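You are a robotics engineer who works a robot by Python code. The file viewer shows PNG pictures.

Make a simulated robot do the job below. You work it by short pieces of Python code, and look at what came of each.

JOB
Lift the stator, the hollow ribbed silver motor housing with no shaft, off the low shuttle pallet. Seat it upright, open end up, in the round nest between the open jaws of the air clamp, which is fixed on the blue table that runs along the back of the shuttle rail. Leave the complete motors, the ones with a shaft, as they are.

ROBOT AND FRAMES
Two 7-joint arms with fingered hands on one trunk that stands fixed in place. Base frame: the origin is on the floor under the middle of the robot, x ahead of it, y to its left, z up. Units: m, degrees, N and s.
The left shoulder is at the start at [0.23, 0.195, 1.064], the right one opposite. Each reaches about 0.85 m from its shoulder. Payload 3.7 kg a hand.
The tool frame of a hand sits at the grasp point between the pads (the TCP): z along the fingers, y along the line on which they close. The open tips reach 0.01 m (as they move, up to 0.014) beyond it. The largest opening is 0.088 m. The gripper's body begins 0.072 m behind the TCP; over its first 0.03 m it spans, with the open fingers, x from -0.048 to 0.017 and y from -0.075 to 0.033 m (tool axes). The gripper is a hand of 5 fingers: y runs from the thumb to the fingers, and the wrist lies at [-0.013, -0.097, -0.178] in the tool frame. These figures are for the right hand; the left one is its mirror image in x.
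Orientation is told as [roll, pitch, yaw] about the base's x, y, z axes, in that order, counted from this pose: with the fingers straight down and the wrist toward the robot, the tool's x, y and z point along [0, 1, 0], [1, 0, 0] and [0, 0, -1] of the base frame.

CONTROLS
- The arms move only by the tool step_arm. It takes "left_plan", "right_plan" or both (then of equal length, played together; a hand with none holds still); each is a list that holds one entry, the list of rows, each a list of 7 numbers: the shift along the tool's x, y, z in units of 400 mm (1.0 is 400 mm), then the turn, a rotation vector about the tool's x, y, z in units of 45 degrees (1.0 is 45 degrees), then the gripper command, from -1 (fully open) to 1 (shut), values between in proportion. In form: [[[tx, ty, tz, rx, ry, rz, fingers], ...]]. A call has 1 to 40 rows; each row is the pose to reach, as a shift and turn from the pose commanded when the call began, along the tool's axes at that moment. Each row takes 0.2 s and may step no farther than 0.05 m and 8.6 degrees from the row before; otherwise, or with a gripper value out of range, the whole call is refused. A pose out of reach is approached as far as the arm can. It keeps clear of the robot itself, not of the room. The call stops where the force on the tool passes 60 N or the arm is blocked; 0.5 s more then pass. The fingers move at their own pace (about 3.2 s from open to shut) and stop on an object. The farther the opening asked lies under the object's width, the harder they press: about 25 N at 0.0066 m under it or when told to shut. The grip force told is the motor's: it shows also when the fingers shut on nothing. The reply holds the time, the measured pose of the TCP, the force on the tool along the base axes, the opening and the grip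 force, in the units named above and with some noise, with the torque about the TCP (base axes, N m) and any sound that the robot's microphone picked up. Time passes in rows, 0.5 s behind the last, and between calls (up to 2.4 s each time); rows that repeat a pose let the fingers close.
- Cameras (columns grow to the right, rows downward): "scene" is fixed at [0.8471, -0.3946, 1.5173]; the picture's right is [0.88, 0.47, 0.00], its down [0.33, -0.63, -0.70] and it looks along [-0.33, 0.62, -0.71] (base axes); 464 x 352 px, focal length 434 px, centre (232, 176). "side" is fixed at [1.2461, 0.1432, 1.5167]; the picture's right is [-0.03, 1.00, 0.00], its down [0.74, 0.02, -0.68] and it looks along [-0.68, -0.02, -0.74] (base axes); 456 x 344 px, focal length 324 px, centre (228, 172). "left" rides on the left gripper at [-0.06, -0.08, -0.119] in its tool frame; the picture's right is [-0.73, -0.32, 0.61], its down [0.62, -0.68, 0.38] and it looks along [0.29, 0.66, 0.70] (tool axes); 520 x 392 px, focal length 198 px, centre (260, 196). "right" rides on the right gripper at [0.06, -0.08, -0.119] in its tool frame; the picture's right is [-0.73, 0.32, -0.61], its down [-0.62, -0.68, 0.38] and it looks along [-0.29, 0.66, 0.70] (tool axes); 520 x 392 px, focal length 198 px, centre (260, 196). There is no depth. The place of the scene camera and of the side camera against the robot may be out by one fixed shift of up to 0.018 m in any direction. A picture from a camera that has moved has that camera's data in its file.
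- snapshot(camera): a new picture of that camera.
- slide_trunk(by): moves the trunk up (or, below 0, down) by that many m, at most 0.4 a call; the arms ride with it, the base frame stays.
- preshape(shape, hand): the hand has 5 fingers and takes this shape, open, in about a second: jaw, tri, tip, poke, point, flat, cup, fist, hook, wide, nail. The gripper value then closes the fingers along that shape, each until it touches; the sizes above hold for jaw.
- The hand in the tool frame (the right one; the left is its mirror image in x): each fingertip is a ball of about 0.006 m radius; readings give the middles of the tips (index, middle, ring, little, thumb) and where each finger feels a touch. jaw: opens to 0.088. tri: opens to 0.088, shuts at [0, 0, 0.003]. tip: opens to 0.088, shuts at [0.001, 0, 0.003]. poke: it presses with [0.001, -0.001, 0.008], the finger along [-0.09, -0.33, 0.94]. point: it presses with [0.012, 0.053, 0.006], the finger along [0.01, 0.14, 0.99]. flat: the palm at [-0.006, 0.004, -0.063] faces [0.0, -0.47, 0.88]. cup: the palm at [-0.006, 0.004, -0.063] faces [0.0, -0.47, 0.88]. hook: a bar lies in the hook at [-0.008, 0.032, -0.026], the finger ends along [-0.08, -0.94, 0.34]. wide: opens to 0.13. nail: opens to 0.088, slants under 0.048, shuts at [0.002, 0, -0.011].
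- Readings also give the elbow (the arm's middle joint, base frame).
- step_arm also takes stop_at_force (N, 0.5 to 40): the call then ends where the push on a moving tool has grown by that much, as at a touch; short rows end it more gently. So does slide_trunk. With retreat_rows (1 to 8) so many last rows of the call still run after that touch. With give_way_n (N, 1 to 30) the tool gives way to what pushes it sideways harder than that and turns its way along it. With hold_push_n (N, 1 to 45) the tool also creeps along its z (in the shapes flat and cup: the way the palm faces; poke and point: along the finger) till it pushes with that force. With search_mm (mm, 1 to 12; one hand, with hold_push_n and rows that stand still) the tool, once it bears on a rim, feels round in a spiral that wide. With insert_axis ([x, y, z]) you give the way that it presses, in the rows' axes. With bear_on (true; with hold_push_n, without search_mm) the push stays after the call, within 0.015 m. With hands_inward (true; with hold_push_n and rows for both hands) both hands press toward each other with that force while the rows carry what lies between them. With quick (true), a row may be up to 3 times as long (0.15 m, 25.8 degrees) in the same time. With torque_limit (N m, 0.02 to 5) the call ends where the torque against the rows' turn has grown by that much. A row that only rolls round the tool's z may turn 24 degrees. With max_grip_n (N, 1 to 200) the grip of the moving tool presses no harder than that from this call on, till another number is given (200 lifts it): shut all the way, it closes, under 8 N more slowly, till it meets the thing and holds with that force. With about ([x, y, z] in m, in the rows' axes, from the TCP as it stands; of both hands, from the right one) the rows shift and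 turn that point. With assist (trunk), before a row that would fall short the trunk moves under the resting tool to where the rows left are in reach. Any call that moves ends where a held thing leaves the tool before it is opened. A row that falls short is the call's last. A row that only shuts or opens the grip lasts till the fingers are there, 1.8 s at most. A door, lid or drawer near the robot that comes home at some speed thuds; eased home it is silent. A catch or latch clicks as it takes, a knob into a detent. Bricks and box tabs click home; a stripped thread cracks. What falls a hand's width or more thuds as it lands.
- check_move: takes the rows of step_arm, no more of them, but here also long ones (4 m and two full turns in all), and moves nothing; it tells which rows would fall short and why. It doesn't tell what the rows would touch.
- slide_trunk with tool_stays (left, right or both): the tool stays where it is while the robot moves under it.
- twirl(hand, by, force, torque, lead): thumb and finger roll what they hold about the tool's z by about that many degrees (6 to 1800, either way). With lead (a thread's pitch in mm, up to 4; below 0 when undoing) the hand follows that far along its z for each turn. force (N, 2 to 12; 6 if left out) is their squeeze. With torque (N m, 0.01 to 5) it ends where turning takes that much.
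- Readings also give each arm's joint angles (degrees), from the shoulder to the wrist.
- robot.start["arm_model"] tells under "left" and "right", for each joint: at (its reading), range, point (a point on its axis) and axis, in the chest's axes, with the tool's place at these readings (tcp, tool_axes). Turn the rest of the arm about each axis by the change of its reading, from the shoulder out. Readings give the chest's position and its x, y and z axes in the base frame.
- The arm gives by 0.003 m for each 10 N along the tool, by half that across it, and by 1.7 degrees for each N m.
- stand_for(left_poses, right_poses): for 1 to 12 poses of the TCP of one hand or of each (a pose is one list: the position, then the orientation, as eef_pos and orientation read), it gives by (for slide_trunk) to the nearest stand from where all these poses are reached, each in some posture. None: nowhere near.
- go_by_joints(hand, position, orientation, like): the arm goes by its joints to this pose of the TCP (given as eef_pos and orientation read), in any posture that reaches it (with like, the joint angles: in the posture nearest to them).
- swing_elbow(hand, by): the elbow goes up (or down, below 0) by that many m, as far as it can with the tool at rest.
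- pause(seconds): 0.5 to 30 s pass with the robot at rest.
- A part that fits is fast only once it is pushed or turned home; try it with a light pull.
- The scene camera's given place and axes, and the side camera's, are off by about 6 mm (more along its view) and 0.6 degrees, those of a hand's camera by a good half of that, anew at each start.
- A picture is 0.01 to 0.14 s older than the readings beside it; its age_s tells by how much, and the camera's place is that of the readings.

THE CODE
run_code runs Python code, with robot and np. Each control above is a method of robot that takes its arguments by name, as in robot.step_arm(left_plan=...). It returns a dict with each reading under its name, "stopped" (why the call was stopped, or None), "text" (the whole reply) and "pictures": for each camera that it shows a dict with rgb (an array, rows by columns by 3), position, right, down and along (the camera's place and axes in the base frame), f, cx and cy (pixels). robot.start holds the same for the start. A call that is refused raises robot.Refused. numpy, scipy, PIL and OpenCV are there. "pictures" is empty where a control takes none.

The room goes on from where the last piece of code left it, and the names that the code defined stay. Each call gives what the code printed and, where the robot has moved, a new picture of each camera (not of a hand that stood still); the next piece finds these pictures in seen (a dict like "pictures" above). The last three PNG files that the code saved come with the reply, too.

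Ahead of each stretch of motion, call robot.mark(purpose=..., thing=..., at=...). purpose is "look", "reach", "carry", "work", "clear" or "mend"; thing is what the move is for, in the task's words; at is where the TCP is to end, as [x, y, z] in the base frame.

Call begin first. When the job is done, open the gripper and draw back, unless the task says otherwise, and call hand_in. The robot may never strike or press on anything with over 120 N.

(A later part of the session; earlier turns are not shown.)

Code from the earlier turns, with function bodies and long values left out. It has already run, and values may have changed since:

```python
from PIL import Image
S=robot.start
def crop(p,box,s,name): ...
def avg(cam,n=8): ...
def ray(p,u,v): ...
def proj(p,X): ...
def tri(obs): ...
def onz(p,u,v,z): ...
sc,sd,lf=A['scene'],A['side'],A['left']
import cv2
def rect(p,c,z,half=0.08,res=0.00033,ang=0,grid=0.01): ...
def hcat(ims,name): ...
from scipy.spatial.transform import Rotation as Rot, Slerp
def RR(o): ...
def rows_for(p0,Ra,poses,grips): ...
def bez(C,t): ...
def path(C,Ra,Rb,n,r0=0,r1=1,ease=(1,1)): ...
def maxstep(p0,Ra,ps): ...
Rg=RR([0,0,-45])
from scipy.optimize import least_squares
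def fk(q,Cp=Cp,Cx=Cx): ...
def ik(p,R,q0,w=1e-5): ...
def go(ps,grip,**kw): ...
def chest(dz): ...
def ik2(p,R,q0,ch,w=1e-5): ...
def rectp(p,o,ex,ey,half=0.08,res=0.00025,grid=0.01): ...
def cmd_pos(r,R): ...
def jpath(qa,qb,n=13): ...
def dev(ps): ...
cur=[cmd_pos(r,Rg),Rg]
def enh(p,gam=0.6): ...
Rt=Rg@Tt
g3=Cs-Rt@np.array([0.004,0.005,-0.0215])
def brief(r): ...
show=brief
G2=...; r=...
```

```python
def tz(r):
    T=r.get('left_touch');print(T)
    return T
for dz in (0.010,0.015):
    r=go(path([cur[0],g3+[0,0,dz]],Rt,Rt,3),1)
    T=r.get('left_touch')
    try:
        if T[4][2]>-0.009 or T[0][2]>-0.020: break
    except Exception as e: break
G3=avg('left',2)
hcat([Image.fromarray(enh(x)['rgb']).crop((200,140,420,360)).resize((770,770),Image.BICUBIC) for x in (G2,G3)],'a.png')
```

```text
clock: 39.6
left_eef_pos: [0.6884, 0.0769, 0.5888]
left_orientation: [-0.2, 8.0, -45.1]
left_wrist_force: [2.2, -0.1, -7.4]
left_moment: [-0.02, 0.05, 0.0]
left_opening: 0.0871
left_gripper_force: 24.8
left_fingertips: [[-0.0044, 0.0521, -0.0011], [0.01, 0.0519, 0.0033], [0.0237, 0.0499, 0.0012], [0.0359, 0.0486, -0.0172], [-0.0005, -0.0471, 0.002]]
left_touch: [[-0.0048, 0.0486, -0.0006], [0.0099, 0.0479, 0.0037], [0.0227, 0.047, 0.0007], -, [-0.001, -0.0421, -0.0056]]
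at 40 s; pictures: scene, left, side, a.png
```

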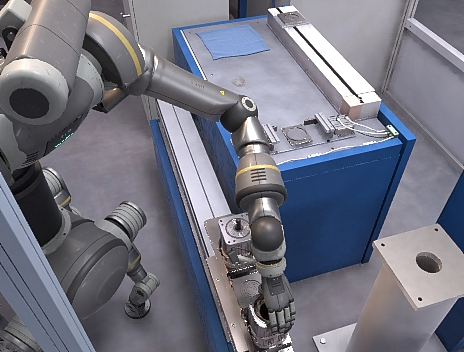

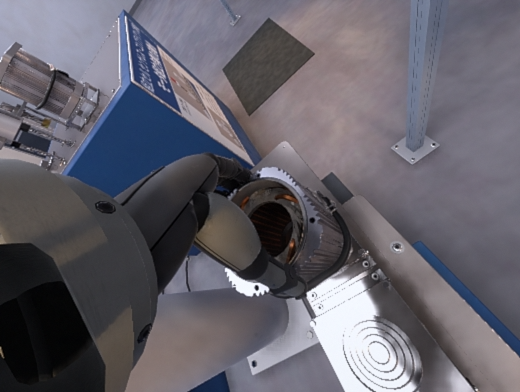

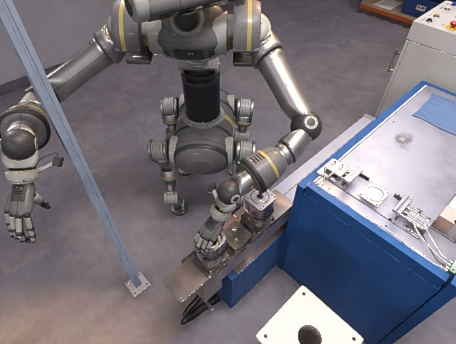

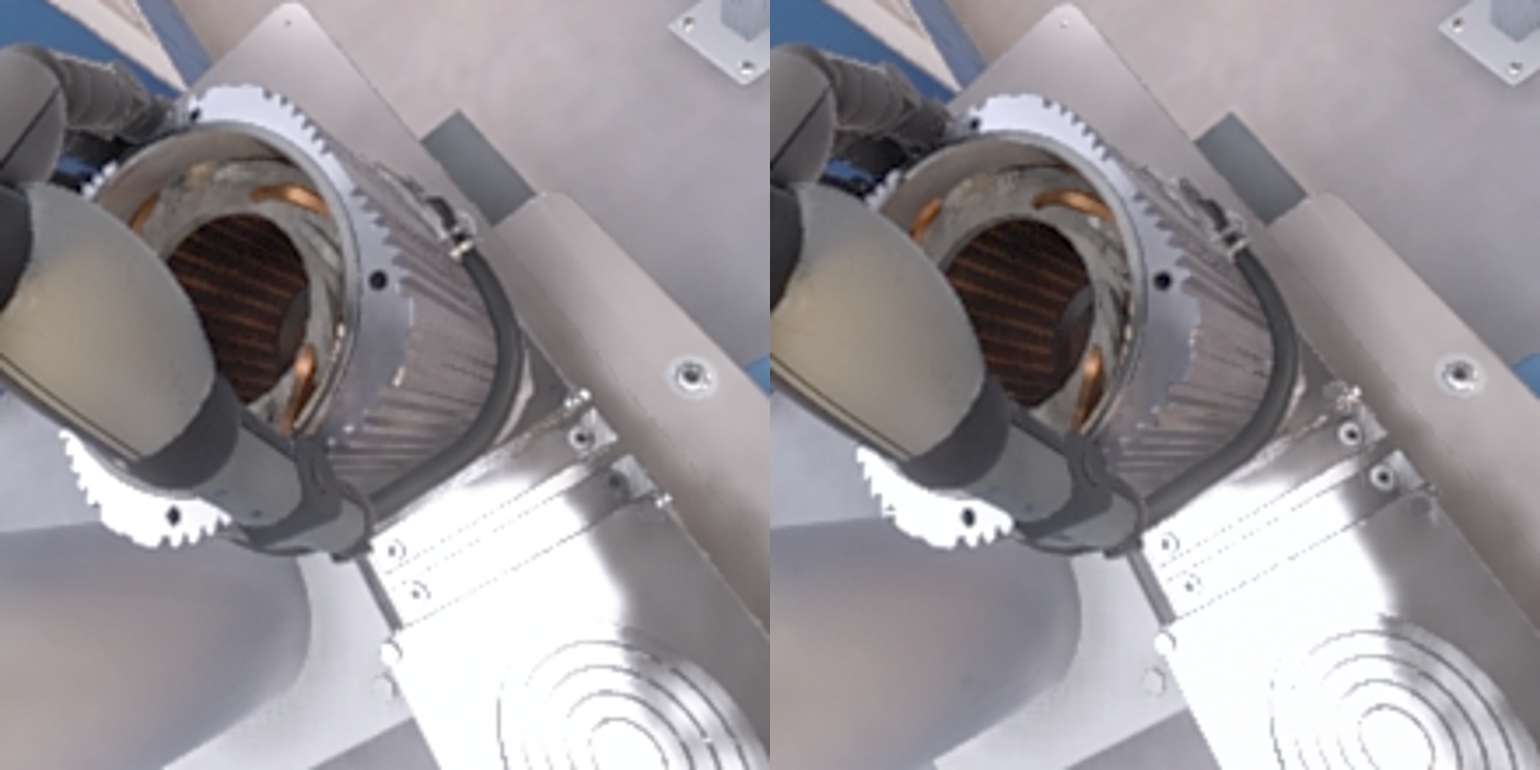

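```python
r=robot.pause(seconds=0.6);brief(r);print([k for k in r.keys() if k.startswith('left')])
G4=avg('left',2)
hcat([Image.fromarray(enh(x)['rgb']).crop((200,140,420,360)).resize((770,770),Image.BICUBIC) for x in (G3,G4)],'a.png')
```

```text
clock: 40.2
left_eef_pos: [0.6884, 0.0767, 0.5888]
left_orientation: [-0.2, 8.0, -45.1]
left_wrist_force: [2.3, 0.0, -5.8]
left_mean force: [2.27, -0.18, -6.22]
left_moment: [-0.03, 0.08, -0.01]
left_opening: 0.0872
left_gripper_force: 25.1
left_fingertips: [[-0.0044, 0.0521, -0.0011], [0.01, 0.0519, 0.0033], [0.0237, 0.0499, 0.0012], [0.0359, 0.0486, -0.0172], [-0.0005, -0.0471, 0.002]]
left_touch: [[-0.005, 0.0486, -0.0009], [0.0105, 0.0474, 0.0044], [0.0234, 0.0469, 0.0006], -, [-0.0017, -0.0416, -0.0054]]

['left_eef_pos', 'left_orientation', 'left_wrist_force', 'left_mean force', 'left_moment', 'left_opening', 'left_gripper_force', 'left_shape', 'left_fingertips', 'left_touch', 'left_joint angles', 'left_elbow']
at 40 s; pictures: scene, side, a.png
```

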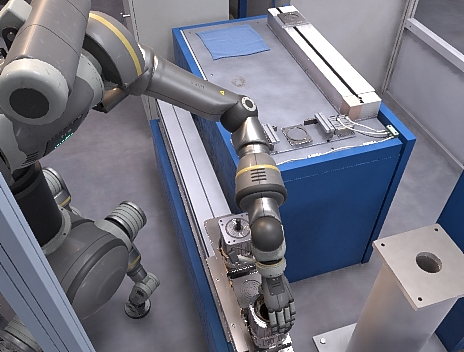

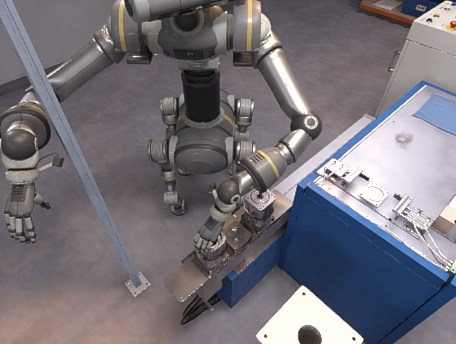

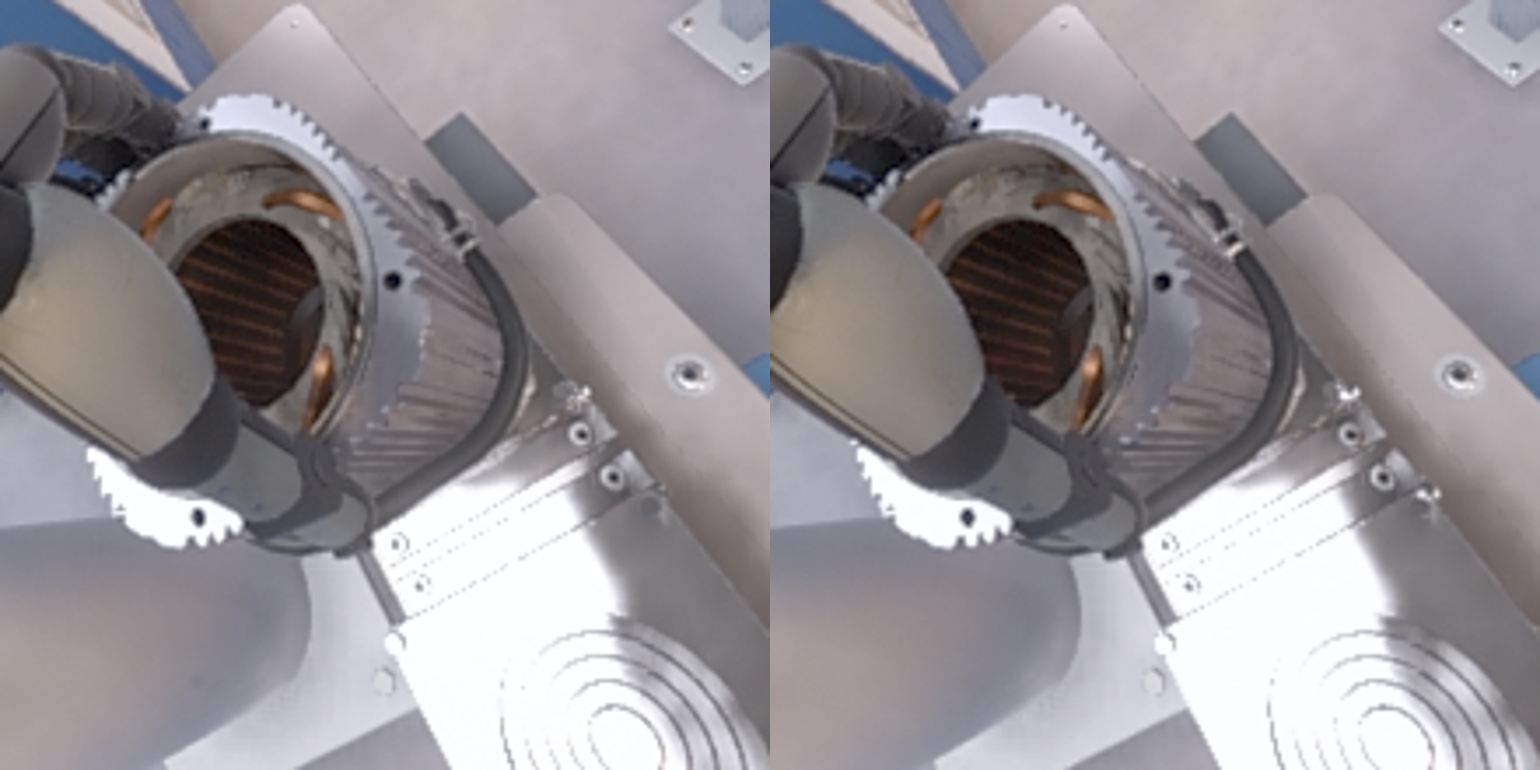

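```python
def dark(p,u,v,rad=3):
    im=np.asarray(p['rgb']).astype(float).mean(2)
    for _ in range(3):
        i,j=int(v),int(u);w=im[i-rad:i+rad+1,j-rad:j+rad+1]
        m=np.clip((w.min()+np.median(w))/2-w,0,None);yy,xx=np.mgrid[i-rad:i+rad+1,j-rad:j+rad+1]
        u,v=(m*(xx+.5)).sum()/m.sum(),(m*(yy+.5)).sum()/m.sum()
    return u,v
for nm,G,uv in [('G2',G2,[(378,281),(194,116),(174,515)]),('G4',G4,[(393,281),(205,123),(198,516)])]:
    o=[dark(G,200+a/3.5,140+b/3.5,3 if i!=1 else 1) for i,(a,b) in enumerate(uv)]
    print(nm,np.round(o,2).tolist(),np.array(G['position']))
    print(np.array([onz(G,*x,0.592) for x in o]))
    print(onz(G,*dark(G,200+691/3.5,140+375/3.5,2),0.4555))
s1=avg('side',4);s2=avg('scene',4)
hcat([Image.fromarray(enh(x)['rgb']).crop((185,215,240,285)).resize((660,840),Image.BICUBIC) for x in (sd,s1)],'a.png')
hcat([Image.fromarray(enh(x)['rgb']).crop((240,282,300,352)).resize((720,840),Image.BICUBIC) for x in (sc,s2)],'b.png')
```

```text
G2 [[308.18, 220.05], [255.5, 173.1], [249.64, 287.45]] [0.6015 0.0802 0.7125]
[[0.6514 0.0633 0.592 ]
 [0.7038 0.031  0.592 ]
 [0.6842 0.1153 0.592 ]]
[0.6063 0.0591 0.4555]
G4 [[312.31, 220.54], [258.5, 175.5], [256.52, 287.85]] [0.6025 0.079  0.7189]
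[[0.6518 0.0617 0.592 ]
 [0.7057 0.0304 0.592 ]
 [0.6831 0.115  0.592 ]]
[0.6073 0.0577 0.4555]
at 40 s; pictures: a.png, b.png
```

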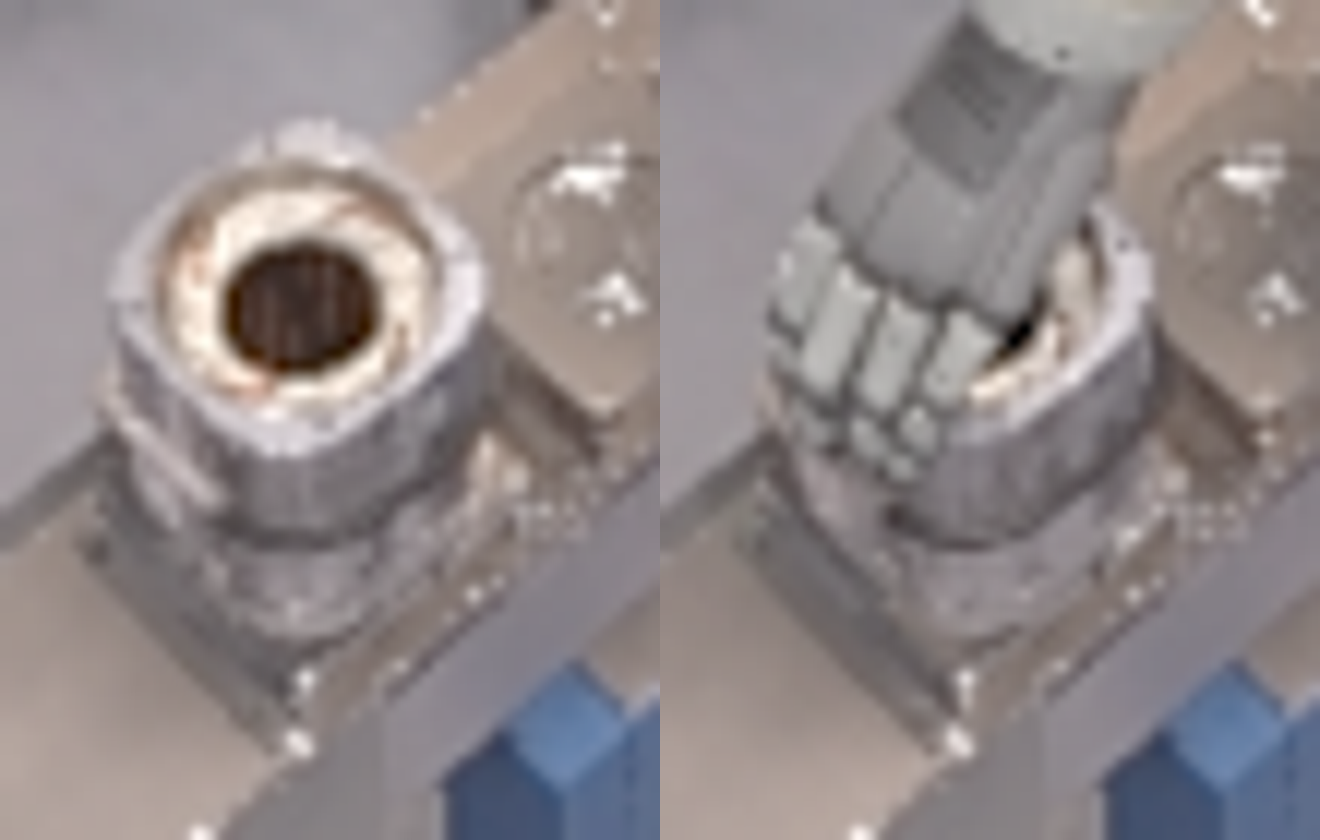

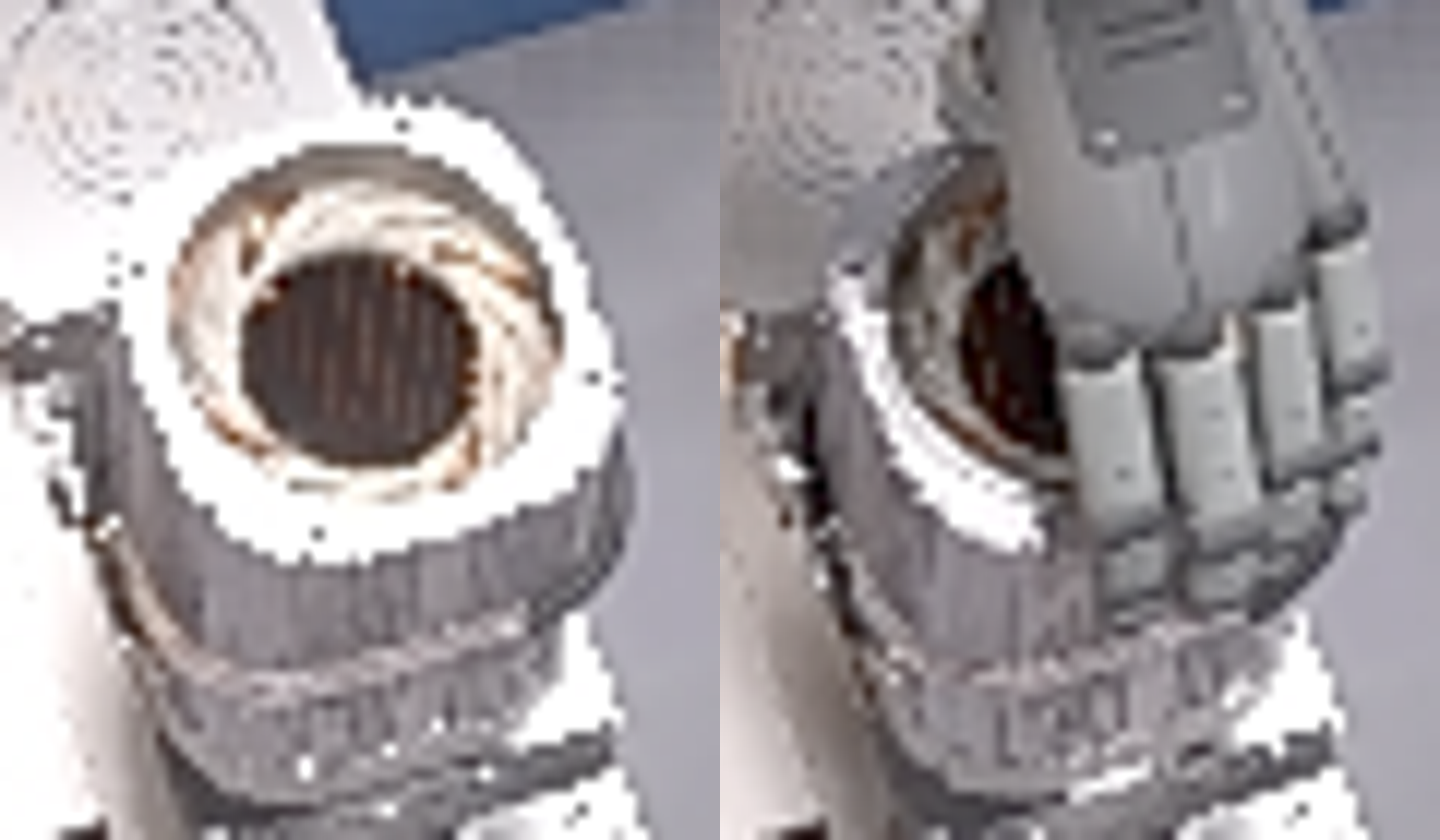

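```python
CT=dict(position=np.array([-0.06,-0.08,-0.119]),f=198.3,cx=260.,cy=196.)
R_s=RR(S['left_orientation'])
for k in ('right','down','along'): CT[k]=R_s.T@np.array(lf[k])
print(CT)
o2=np.array([[308.18, 220.05], [255.5, 173.1], [249.64, 287.45]]);o4=np.array([[312.31, 220.54], [258.5, 175.5], [256.52, 287.85]])
# refine by optical flow on rim patches
def gray(p): return cv2.cvtColor(np.asarray(enh(p)['rgb']),cv2.COLOR_RGB2GRAY)
pts=np.array([[308.18,220.05],[249.64,287.45],[278,168],[285,175],[329.5,205]],np.float32)
nx,st,er=cv2.calcOpticalFlowPyrLK(gray(G2),gray(G4),pts-0.5,None,winSize=(9,9),maxLevel=1);nx+=0.5;print(nx-pts)
def w2t(G,X):
    Mw=np.array([G['right'],G['down'],G['along']]);Mt=np.array([CT['right'],CT['down'],CT['along']])
    return (np.asarray(X)-np.array(G['position']))@Mw.T@Mt+CT['position']
Xt=w2t(G2,[onz(G2,*x,0.592) for x in o2]);print(Xt)
for full in (0,1):
    def f(x):
        v=x if full else np.r_[0,x[0],x[1],x[2],0,0]
        return (proj(CT,Rot.from_rotvec(v[3:]).apply(Xt)+v[:3])-o4).ravel()
    s=least_squares(f,np.zeros(6 if full else 3));print(s.x,s.fun)
    v=s.x if full else np.r_[0,s.x[0],s.x[1],s.x[2],0,0]
    for P_ in ([0,-0.042,-0.012],[0.008,0.048,0.002]): print(Rot.from_rotvec(v[3:]).apply(P_)+v[:3]-P_)
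```

```text
{'position': array([-0.06 , -0.08 , -0.119]), 'f': 198.3, 'cx': 260.0, 'cy': 196.0, 'right': array([-0.7252, -0.3211,  0.609 ]), 'down': array([ 0.6237, -0.6812,  0.3834]), 'along': array([0.2917, 0.6579, 0.6943])}
[[4.0534 0.4953]
 [6.811  0.4403]
 [2.7339 2.6779]
 [2.8022 2.2751]
 [0.3953 0.6111]]
[[-0.0357 -0.0169 -0.0062]
 [-0.0212  0.0423 -0.0144]
 [ 0.0242 -0.0308 -0.0046]]
[ 0.0011  0.0062 -0.043 ] [-0.1724  1.6493  0.0926 -0.3018 -0.4877 -1.0053]
[0.     0.0006 0.008 ]
[0.     0.0011 0.0041]
[-0.0009 -0.0001  0.005  -0.0099 -0.0126 -0.0204] [0. 0. 0. 0. 0. 0.]
[-0.0016 -0.0002  0.0054]
[ 0.0001 -0.0003  0.0047]
at 40 s; pictures: none, as the robot has not moved
```

```python
Cs=np.array([0.6933,0.0757,0.602])
Rw=Rg@Rot.from_euler('x',15,degrees=True).as_matrix()
gw=Cs+0.030*Rg[:,1]-0.002*Rg[:,0]+[0,0,-0.031];print(gw)
robot.mark(purpose='mend',thing='stator',at=gw.tolist())
rel=np.array([cur[0][0],cur[0][1],0.587])
r=go([(rel,Rt),(rel,Rt)],[1,-0.8])
if r['left_opening']>0.108 and r['stopped'] is None:
    ab=np.array([gw[0],gw[1],0.628])
    r=go(path([cur[0],cur[0]+[0,0,0.045],ab],Rt,Rw,6,0.4,1),-0.8)
    r=robot.preshape(shape='jaw',hand='left')
    r=go([(ab,Rw)],-0.05)
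    W0=avg('left',2);crop(enh(W0),(180,120,440,380),4,'a.png')
    crop(robot.snapshot(camera='side')['pictures']['side'],(170,190,260,290),10,'b.png')
```

```text
[0.7131 0.0531 0.571 ]
clock: 42.1
left_eef_pos: [0.6865, 0.0757, 0.586]
left_orientation: [-0.1, 7.9, -45.1]
left_wrist_force: [-0.3, 0.2, -0.7]
left_moment: [0.01, 0.0, -0.01]
left_opening: 0.1209
left_gripper_force: 0.1
left_fingertips: [[-0.0049, 0.0701, -0.0118], [0.0091, 0.065, -0.0059], [0.0228, 0.0648, -0.0091], [0.0379, 0.0612, -0.0267], [0.0006, -0.0649, -0.0076]]

clock: 43.8
left_eef_pos: [0.7128, 0.0515, 0.6261]
left_orientation: [0.2, 15.2, -45.1]
left_wrist_force: [0.2, -0.5, 0.1]
left_moment: [-0.03, 0.0, 0.02]
left_opening: 0.1179
left_gripper_force: 0.2
left_fingertips: [[-0.0055, 0.0641, -0.0078], [0.0091, 0.065, -0.0059], [0.0228, 0.0648, -0.0091], [0.0379, 0.0612, -0.0267], [0.0006, -0.0649, -0.0076]]

clock: 46.4
left_eef_pos: [0.7128, 0.0516, 0.6263]
left_orientation: [0.2, 15.1, -45.1]
left_wrist_force: [0.7, -0.4, 1.0]
left_mean force: [-0.07, 0.1, -0.21]
left_moment: [0.02, 0.02, -0.02]
left_opening: 0.0449
left_gripper_force: 0.0
left_fingertips: [[-0.0053, 0.0278, 0.0032], [0.0097, 0.0286, 0.0022], [0.0228, 0.0302, 0.0003], [0.0363, 0.032, -0.0107], [-0.0004, -0.0293, 0.0022]]
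at 46 s; pictures: scene, left, side, a.png, b.png
```

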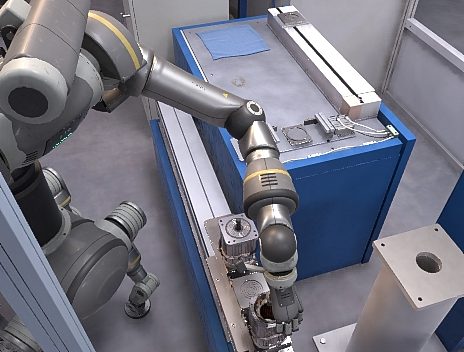

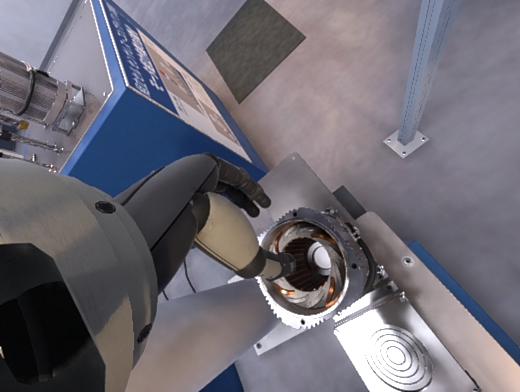

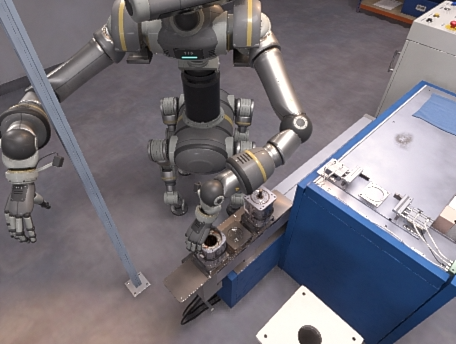

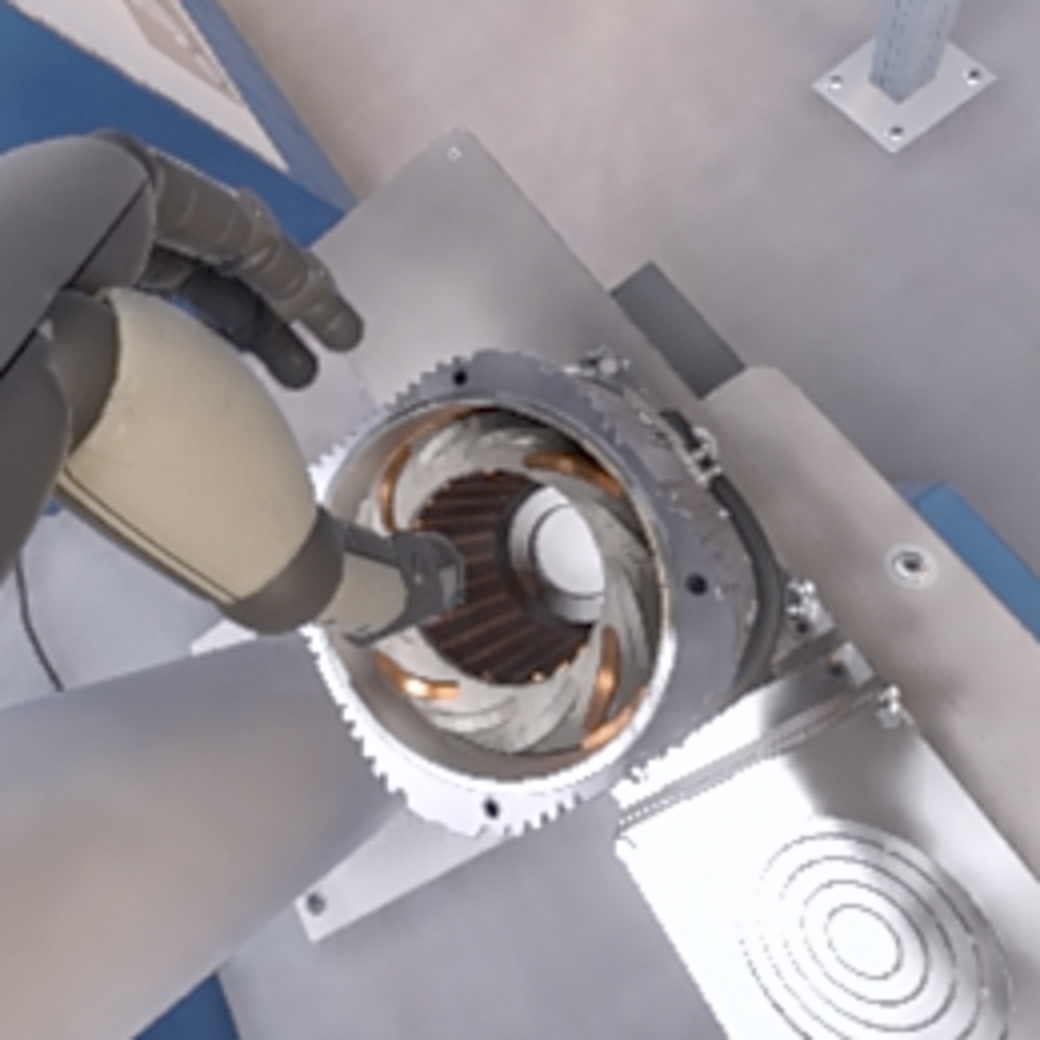

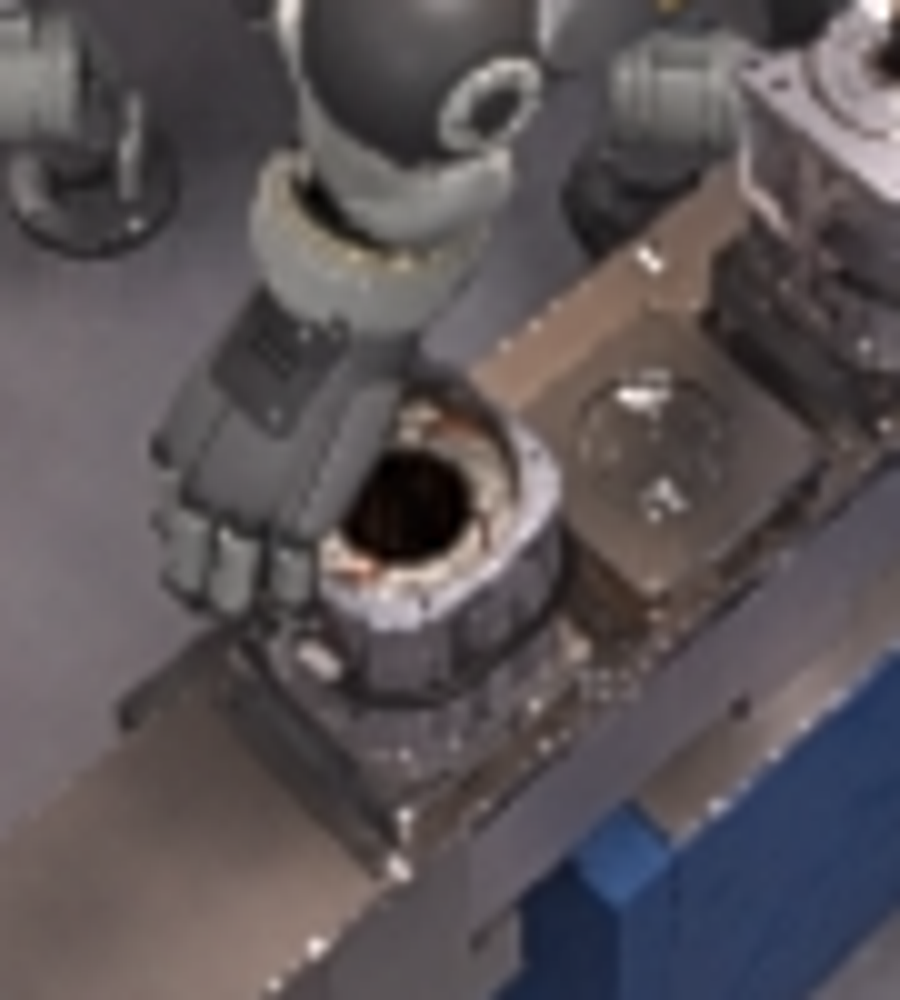

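```python
robot.mark(purpose='reach',thing='stator',at=gw.tolist())
r=go(path([cur[0],gw],Rw,Rw,6),-0.05,stop_at_force=4)
W1=avg('left',2);crop(enh(W1),(180,120,440,380),4,'a.png')
crop(robot.snapshot(camera='side')['pictures']['side'],(170,190,260,290),10,'b.png')
crop(robot.snapshot(camera='scene')['pictures']['scene'],(230,260,320,352),10,'c.png')
```

```text
clock: 49.1
left_eef_pos: [0.7126, 0.053, 0.5712]
left_orientation: [0.2, 15.1, -45.1]
left_wrist_force: [0.3, 0.0, 0.2]
left_moment: [-0.01, -0.02, 0.0]
left_opening: 0.0454
left_gripper_force: 0.1
left_fingertips: [[-0.0054, 0.0289, 0.0035], [0.0097, 0.0286, 0.0022], [0.0228, 0.0302, 0.0003], [0.0363, 0.032, -0.0107], [-0.0001, -0.0296, 0.0022]]
at 49 s; pictures: scene, left, side, a.png, b.png, c.png
```

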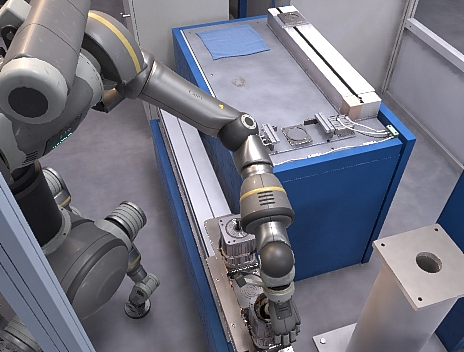

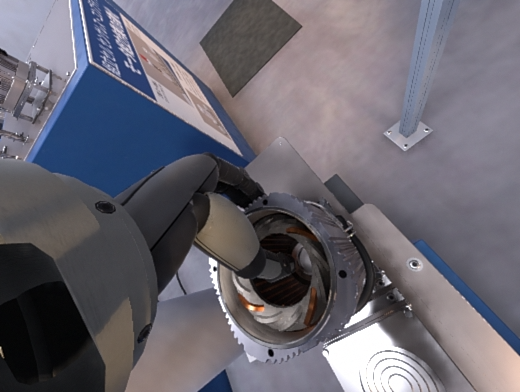

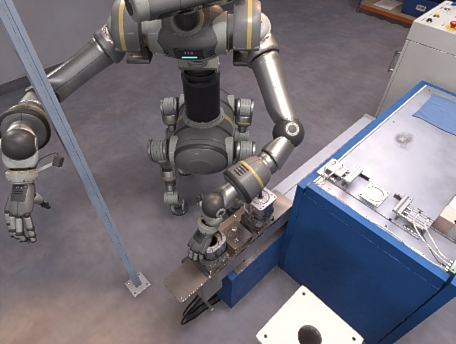

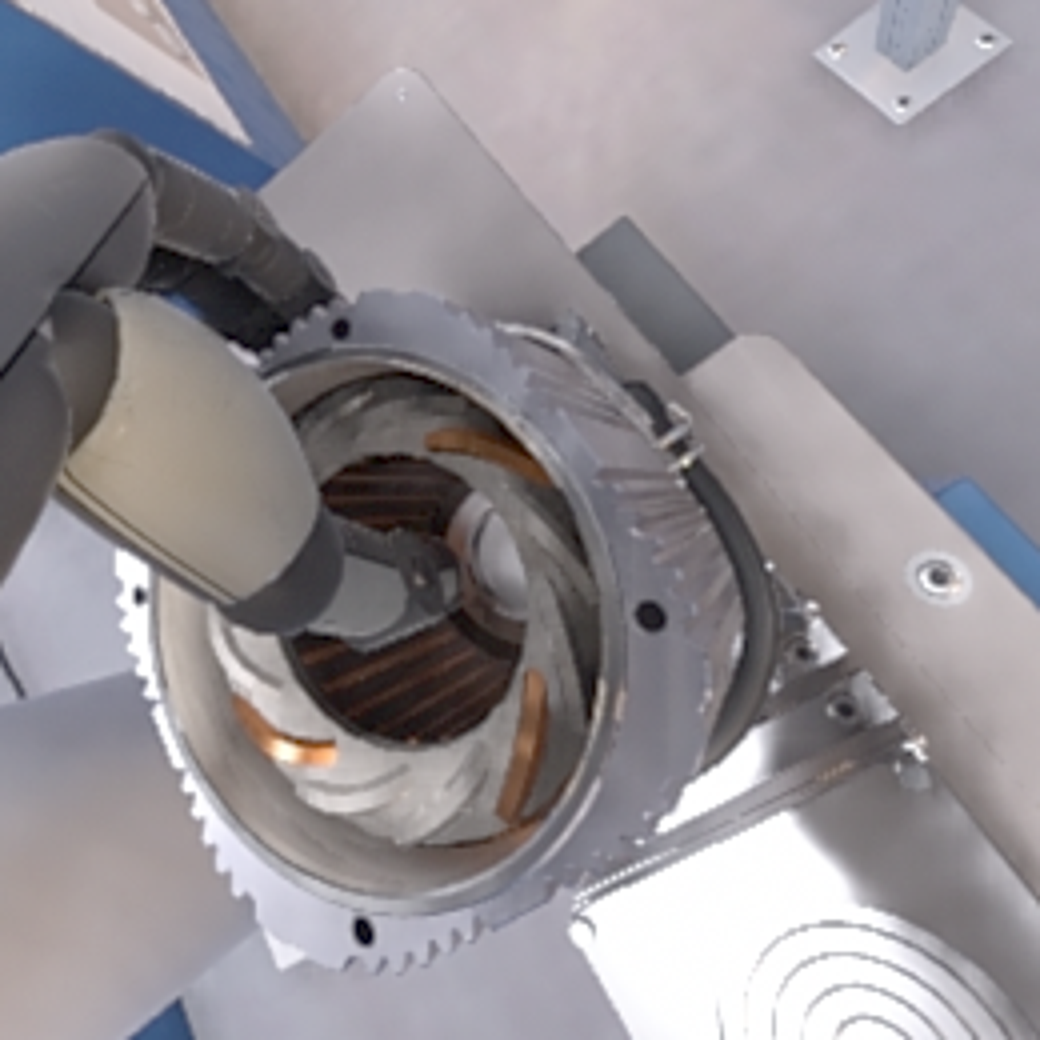

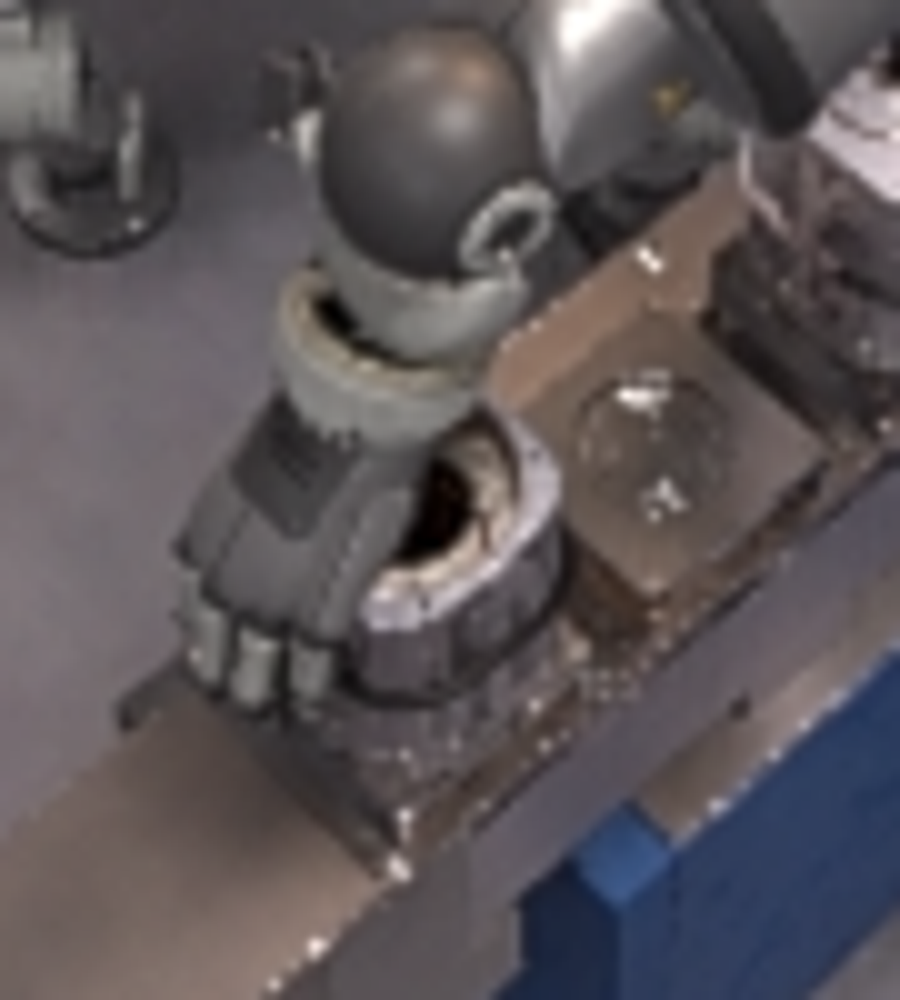

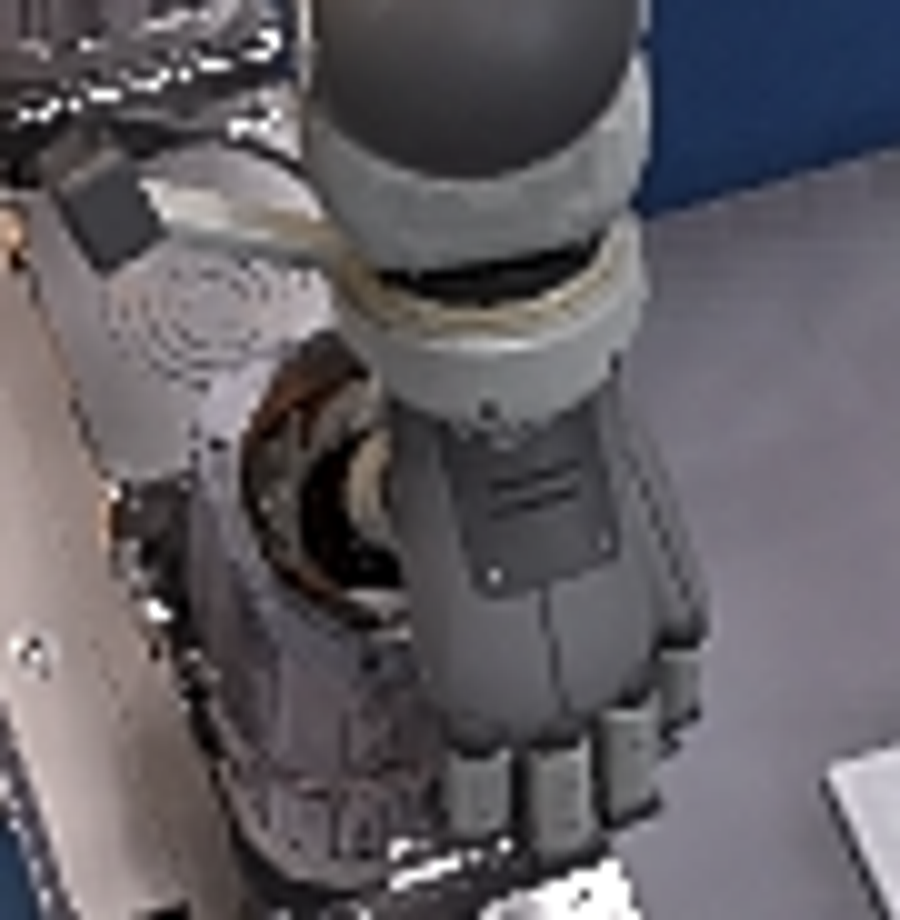

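```python
r=go([(gw,Rw)]*4,1)
W2=avg('left',2);crop(enh(W2),(180,120,440,380),4,'a.png')
```

```text
clock: 52.0
left_eef_pos: [0.7125, 0.0535, 0.571]
left_orientation: [0.3, 14.8, -45.2]
left_wrist_force: [-0.5, 1.3, 0.3]
left_mean force: [0.46, -0.19, 0.69]
left_moment: [-0.15, -0.1, 0.01]
left_opening: 0.0191
left_gripper_force: 24.9
left_fingertips: [[-0.0045, 0.0189, 0.0036], [0.0095, 0.0185, 0.0029], [0.0232, 0.0179, -0.0012], [0.0357, 0.0165, -0.0107], [0.0, -0.0091, 0.0029]]
left_touch: [[-0.0061, 0.0158, 0.0042], [0.0088, 0.016, 0.0039], [0.0222, 0.0133, 0.0006], -, [-0.0019, -0.0063, 0.0002]]
at 52 s; pictures: scene, left, side, a.png
```

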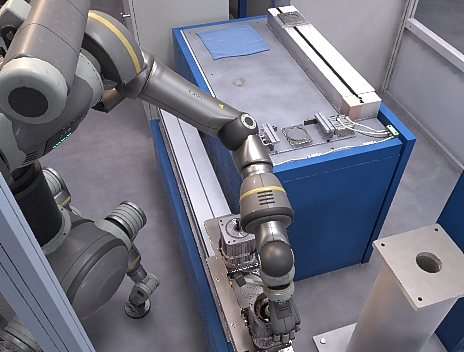

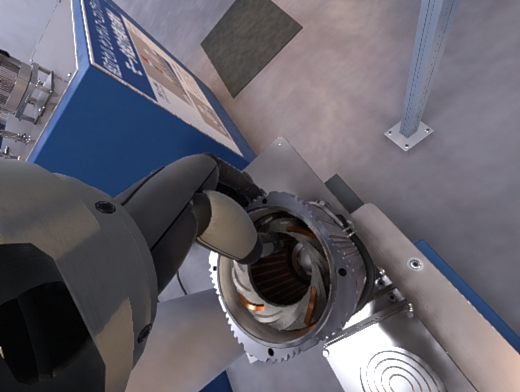

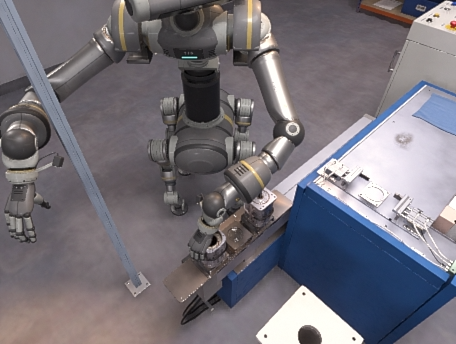

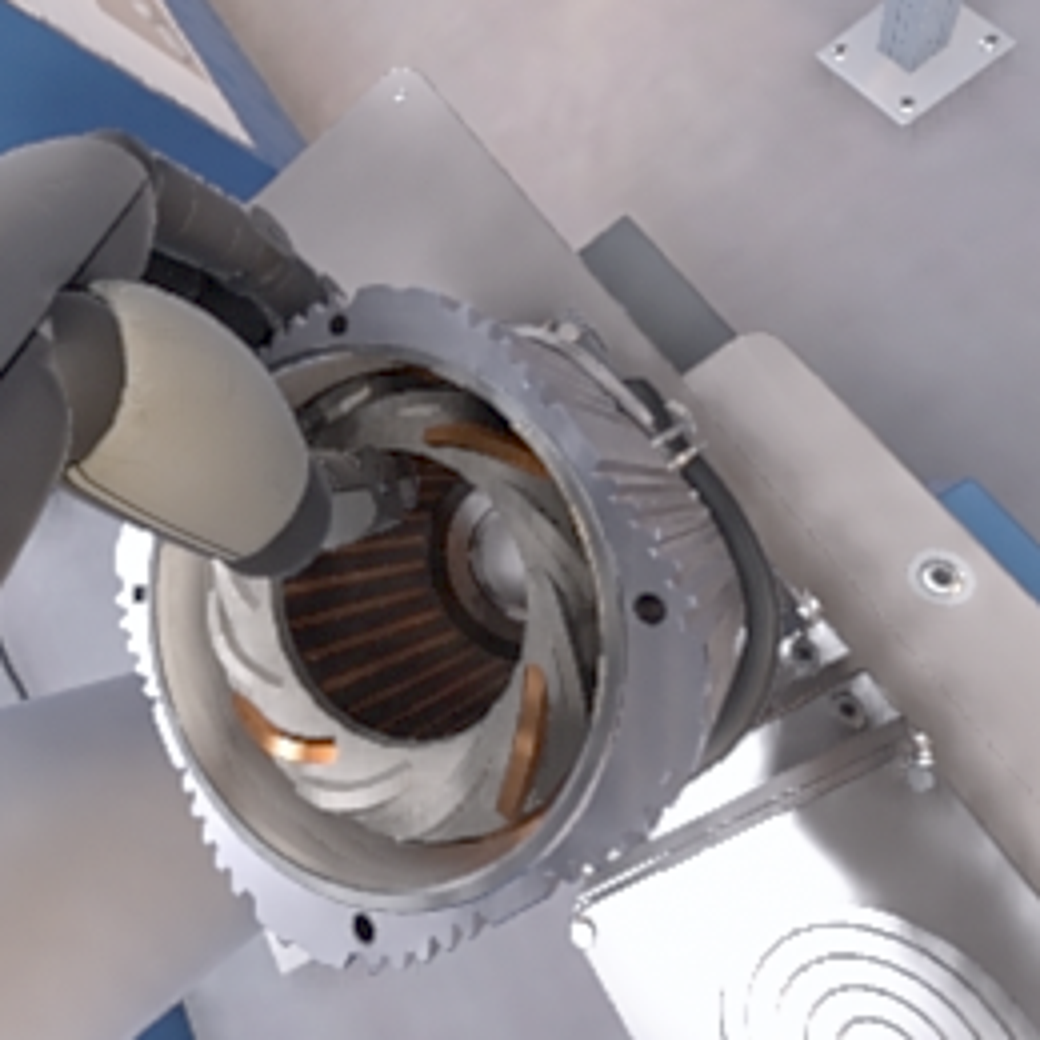

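```python
HM=np.array([[-0.037,-0.0233,0],[-0.0233,0.037,0],[0.037,0.0233,0],[0.0233,-0.037,0]])
def spose(G,uv,x0=None,use=(0,1,2,3)):
    uv=np.array([dark(G,*x,rad=r_) for x,r_ in zip(uv,(5,3,2,4))])
    use=list(use)
    f=lambda v:(proj(CT,Rot.from_rotvec(v[3:]).apply(HM)+v[:3])-uv)[use].ravel()
    s=least_squares(f,np.array([0,-0.03,-0.01,-0.26,0,0]) if x0 is None else x0)
    print('top centre',s.x[:3],'rot',np.degrees(s.x[3:]).round(2),'res',np.abs(s.fun).max().round(2))
    return s.x,uv
def track(Ga,Gb,uv):
    nx,st,er=cv2.calcOpticalFlowPyrLK(gray(Ga),gray(Gb),(uv-0.5).astype(np.float32),None,winSize=(15,15),maxLevel=2);return nx+0.5
uv0=np.array([(650,608),(339,324),(140,594),(364,928)])/4+[180,120]
x1,_=spose(W1,uv0+[0,1]);x2,uv2=spose(W2,uv0)
robot.mark(purpose='carry',thing='stator',at=(gw+[0,0,0.04]).tolist())
r=go(path([gw,gw+[0,0,0.010]],Rw,Rw,5),1)
W3=robot.snapshot(camera='left')['pictures']['left'];crop(enh(W3),(180,120,440,380),4,'a.png')
x3,uv3=spose(W3,track(W2,W3,uv2))
```

```text
top centre [ 0.0015 -0.0324 -0.0127] rot [-15.   -0.2  -1.4] res 0.03
top centre [ 0.0011 -0.0319 -0.0133] rot [-14.6   -0.41  -1.82] res 0.02
clock: 53.3
left_eef_pos: [0.7129, 0.0528, 0.5741]
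left_orientation: [0.2, 15.0, -44.9]
left_wrist_force: [-2.3, 3.2, -14.9]
left_moment: [-0.15, -0.14, -0.03]
left_opening: 0.0187
left_gripper_force: 25.3
left_fingertips: [[-0.006, 0.0199, 0.0036], [0.0101, 0.019, 0.0027], [0.0223, 0.0185, 0.0005], [0.0357, 0.0165, -0.0107], [0.0, -0.0091, 0.0029]]
left_touch: [[-0.0056, 0.0166, 0.0039], [0.0093, 0.0165, 0.0047], [0.0225, 0.013, 0.0012], -, [-0.0011, -0.0062, 0.0018]]

top centre [-0.0006 -0.0322 -0.0099] rot [-16.75  -0.04  -3.1 ] res 0.2
at 53 s; pictures: scene, left, side, a.png
```

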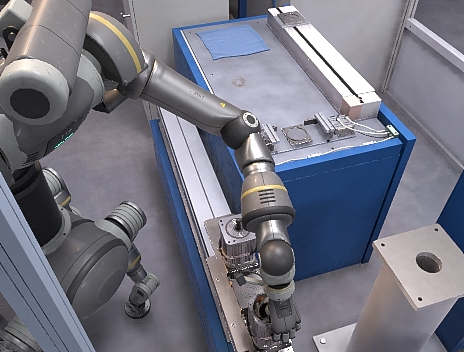

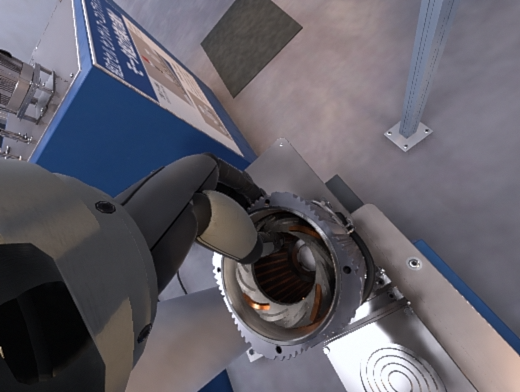

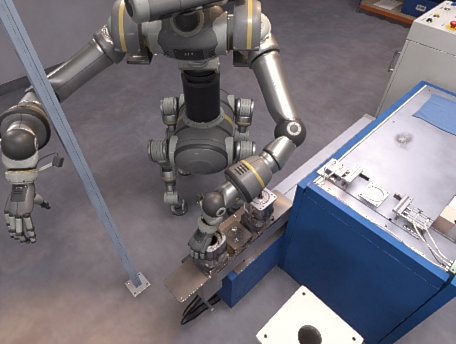

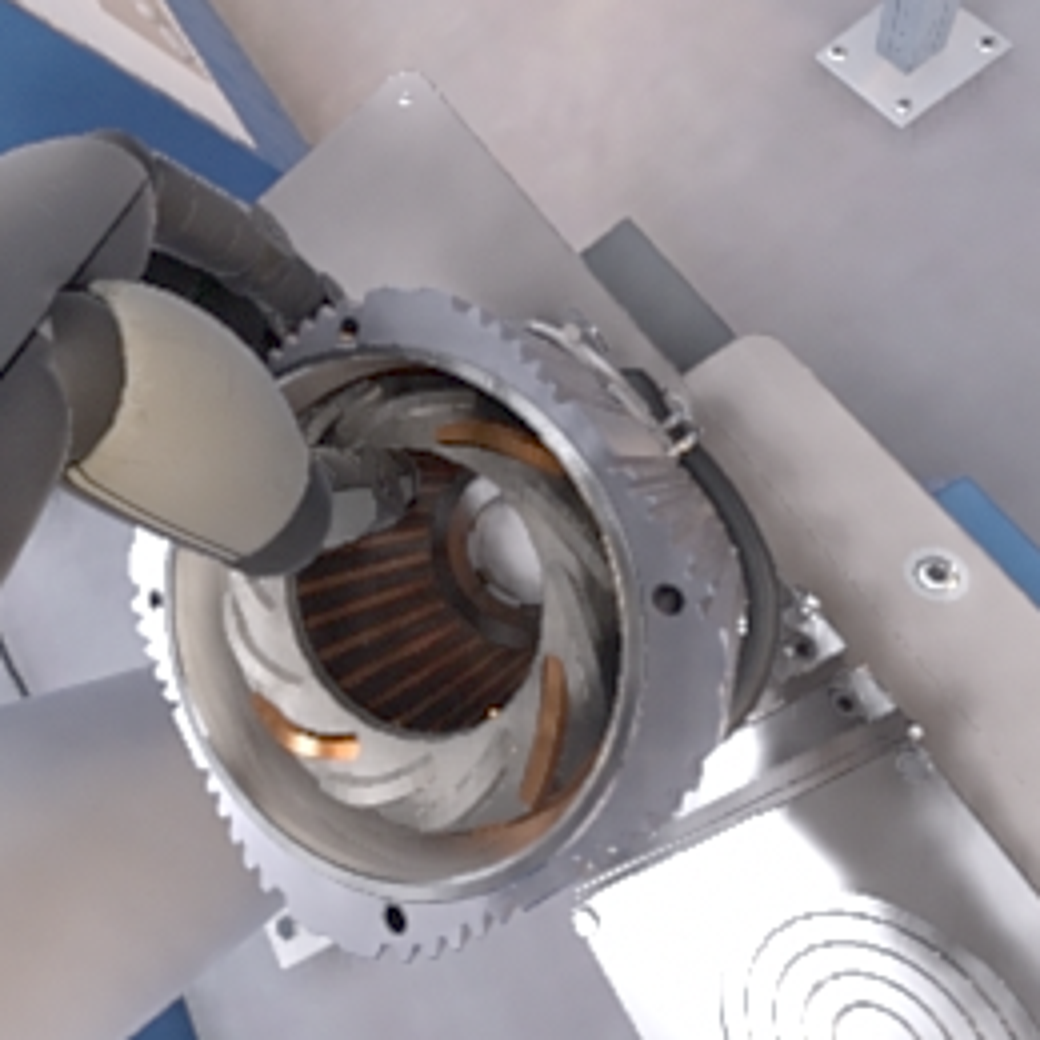

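```python
Wp,uvp,xp=W3,uv3,x3
def look(name='a.png'):
    global Wp,uvp,xp
    W=robot.snapshot(camera='left')['pictures']['left'];crop(enh(W),(180,120,440,380),4,name)
    xp,uvp=spose(W,track(Wp,W,uvp),xp);Wp=W;return W
look()
t=gw+[0,0,0.015]
r=go(path([cur[0],t],Rw,Rw,4),1)
W4=look()
crop(robot.snapshot(camera='side')['pictures']['side'],(170,190,260,290),10,'b.png')
```

```text
top centre [-0.0007 -0.0322 -0.0099] rot [-16.74   0.    -3.11] res 0.19
clock: 54.5
left_eef_pos: [0.7125, 0.0532, 0.5797]
left_orientation: [0.1, 15.0, -45.1]
left_wrist_force: [-2.0, 3.4, -14.8]
left_moment: [-0.09, -0.11, -0.01]
left_opening: 0.0185
left_gripper_force: 24.6
left_fingertips: [[-0.006, 0.0194, 0.003], [0.0101, 0.019, 0.0027], [0.0233, 0.0167, -0.0003], [0.0357, 0.0165, -0.0107], [-0.0014, -0.0088, 0.0022]]
left_touch: [[-0.006, 0.0157, 0.0044], [0.0089, 0.0151, 0.004], [0.0228, 0.012, 0.001], -, [-0.001, -0.0058, 0.001]]

top centre [-0.0032 -0.031  -0.0053] rot [-16.79   0.95  -4.19] res 0.02
at 55 s; pictures: scene, left, side, a.png, b.png
```

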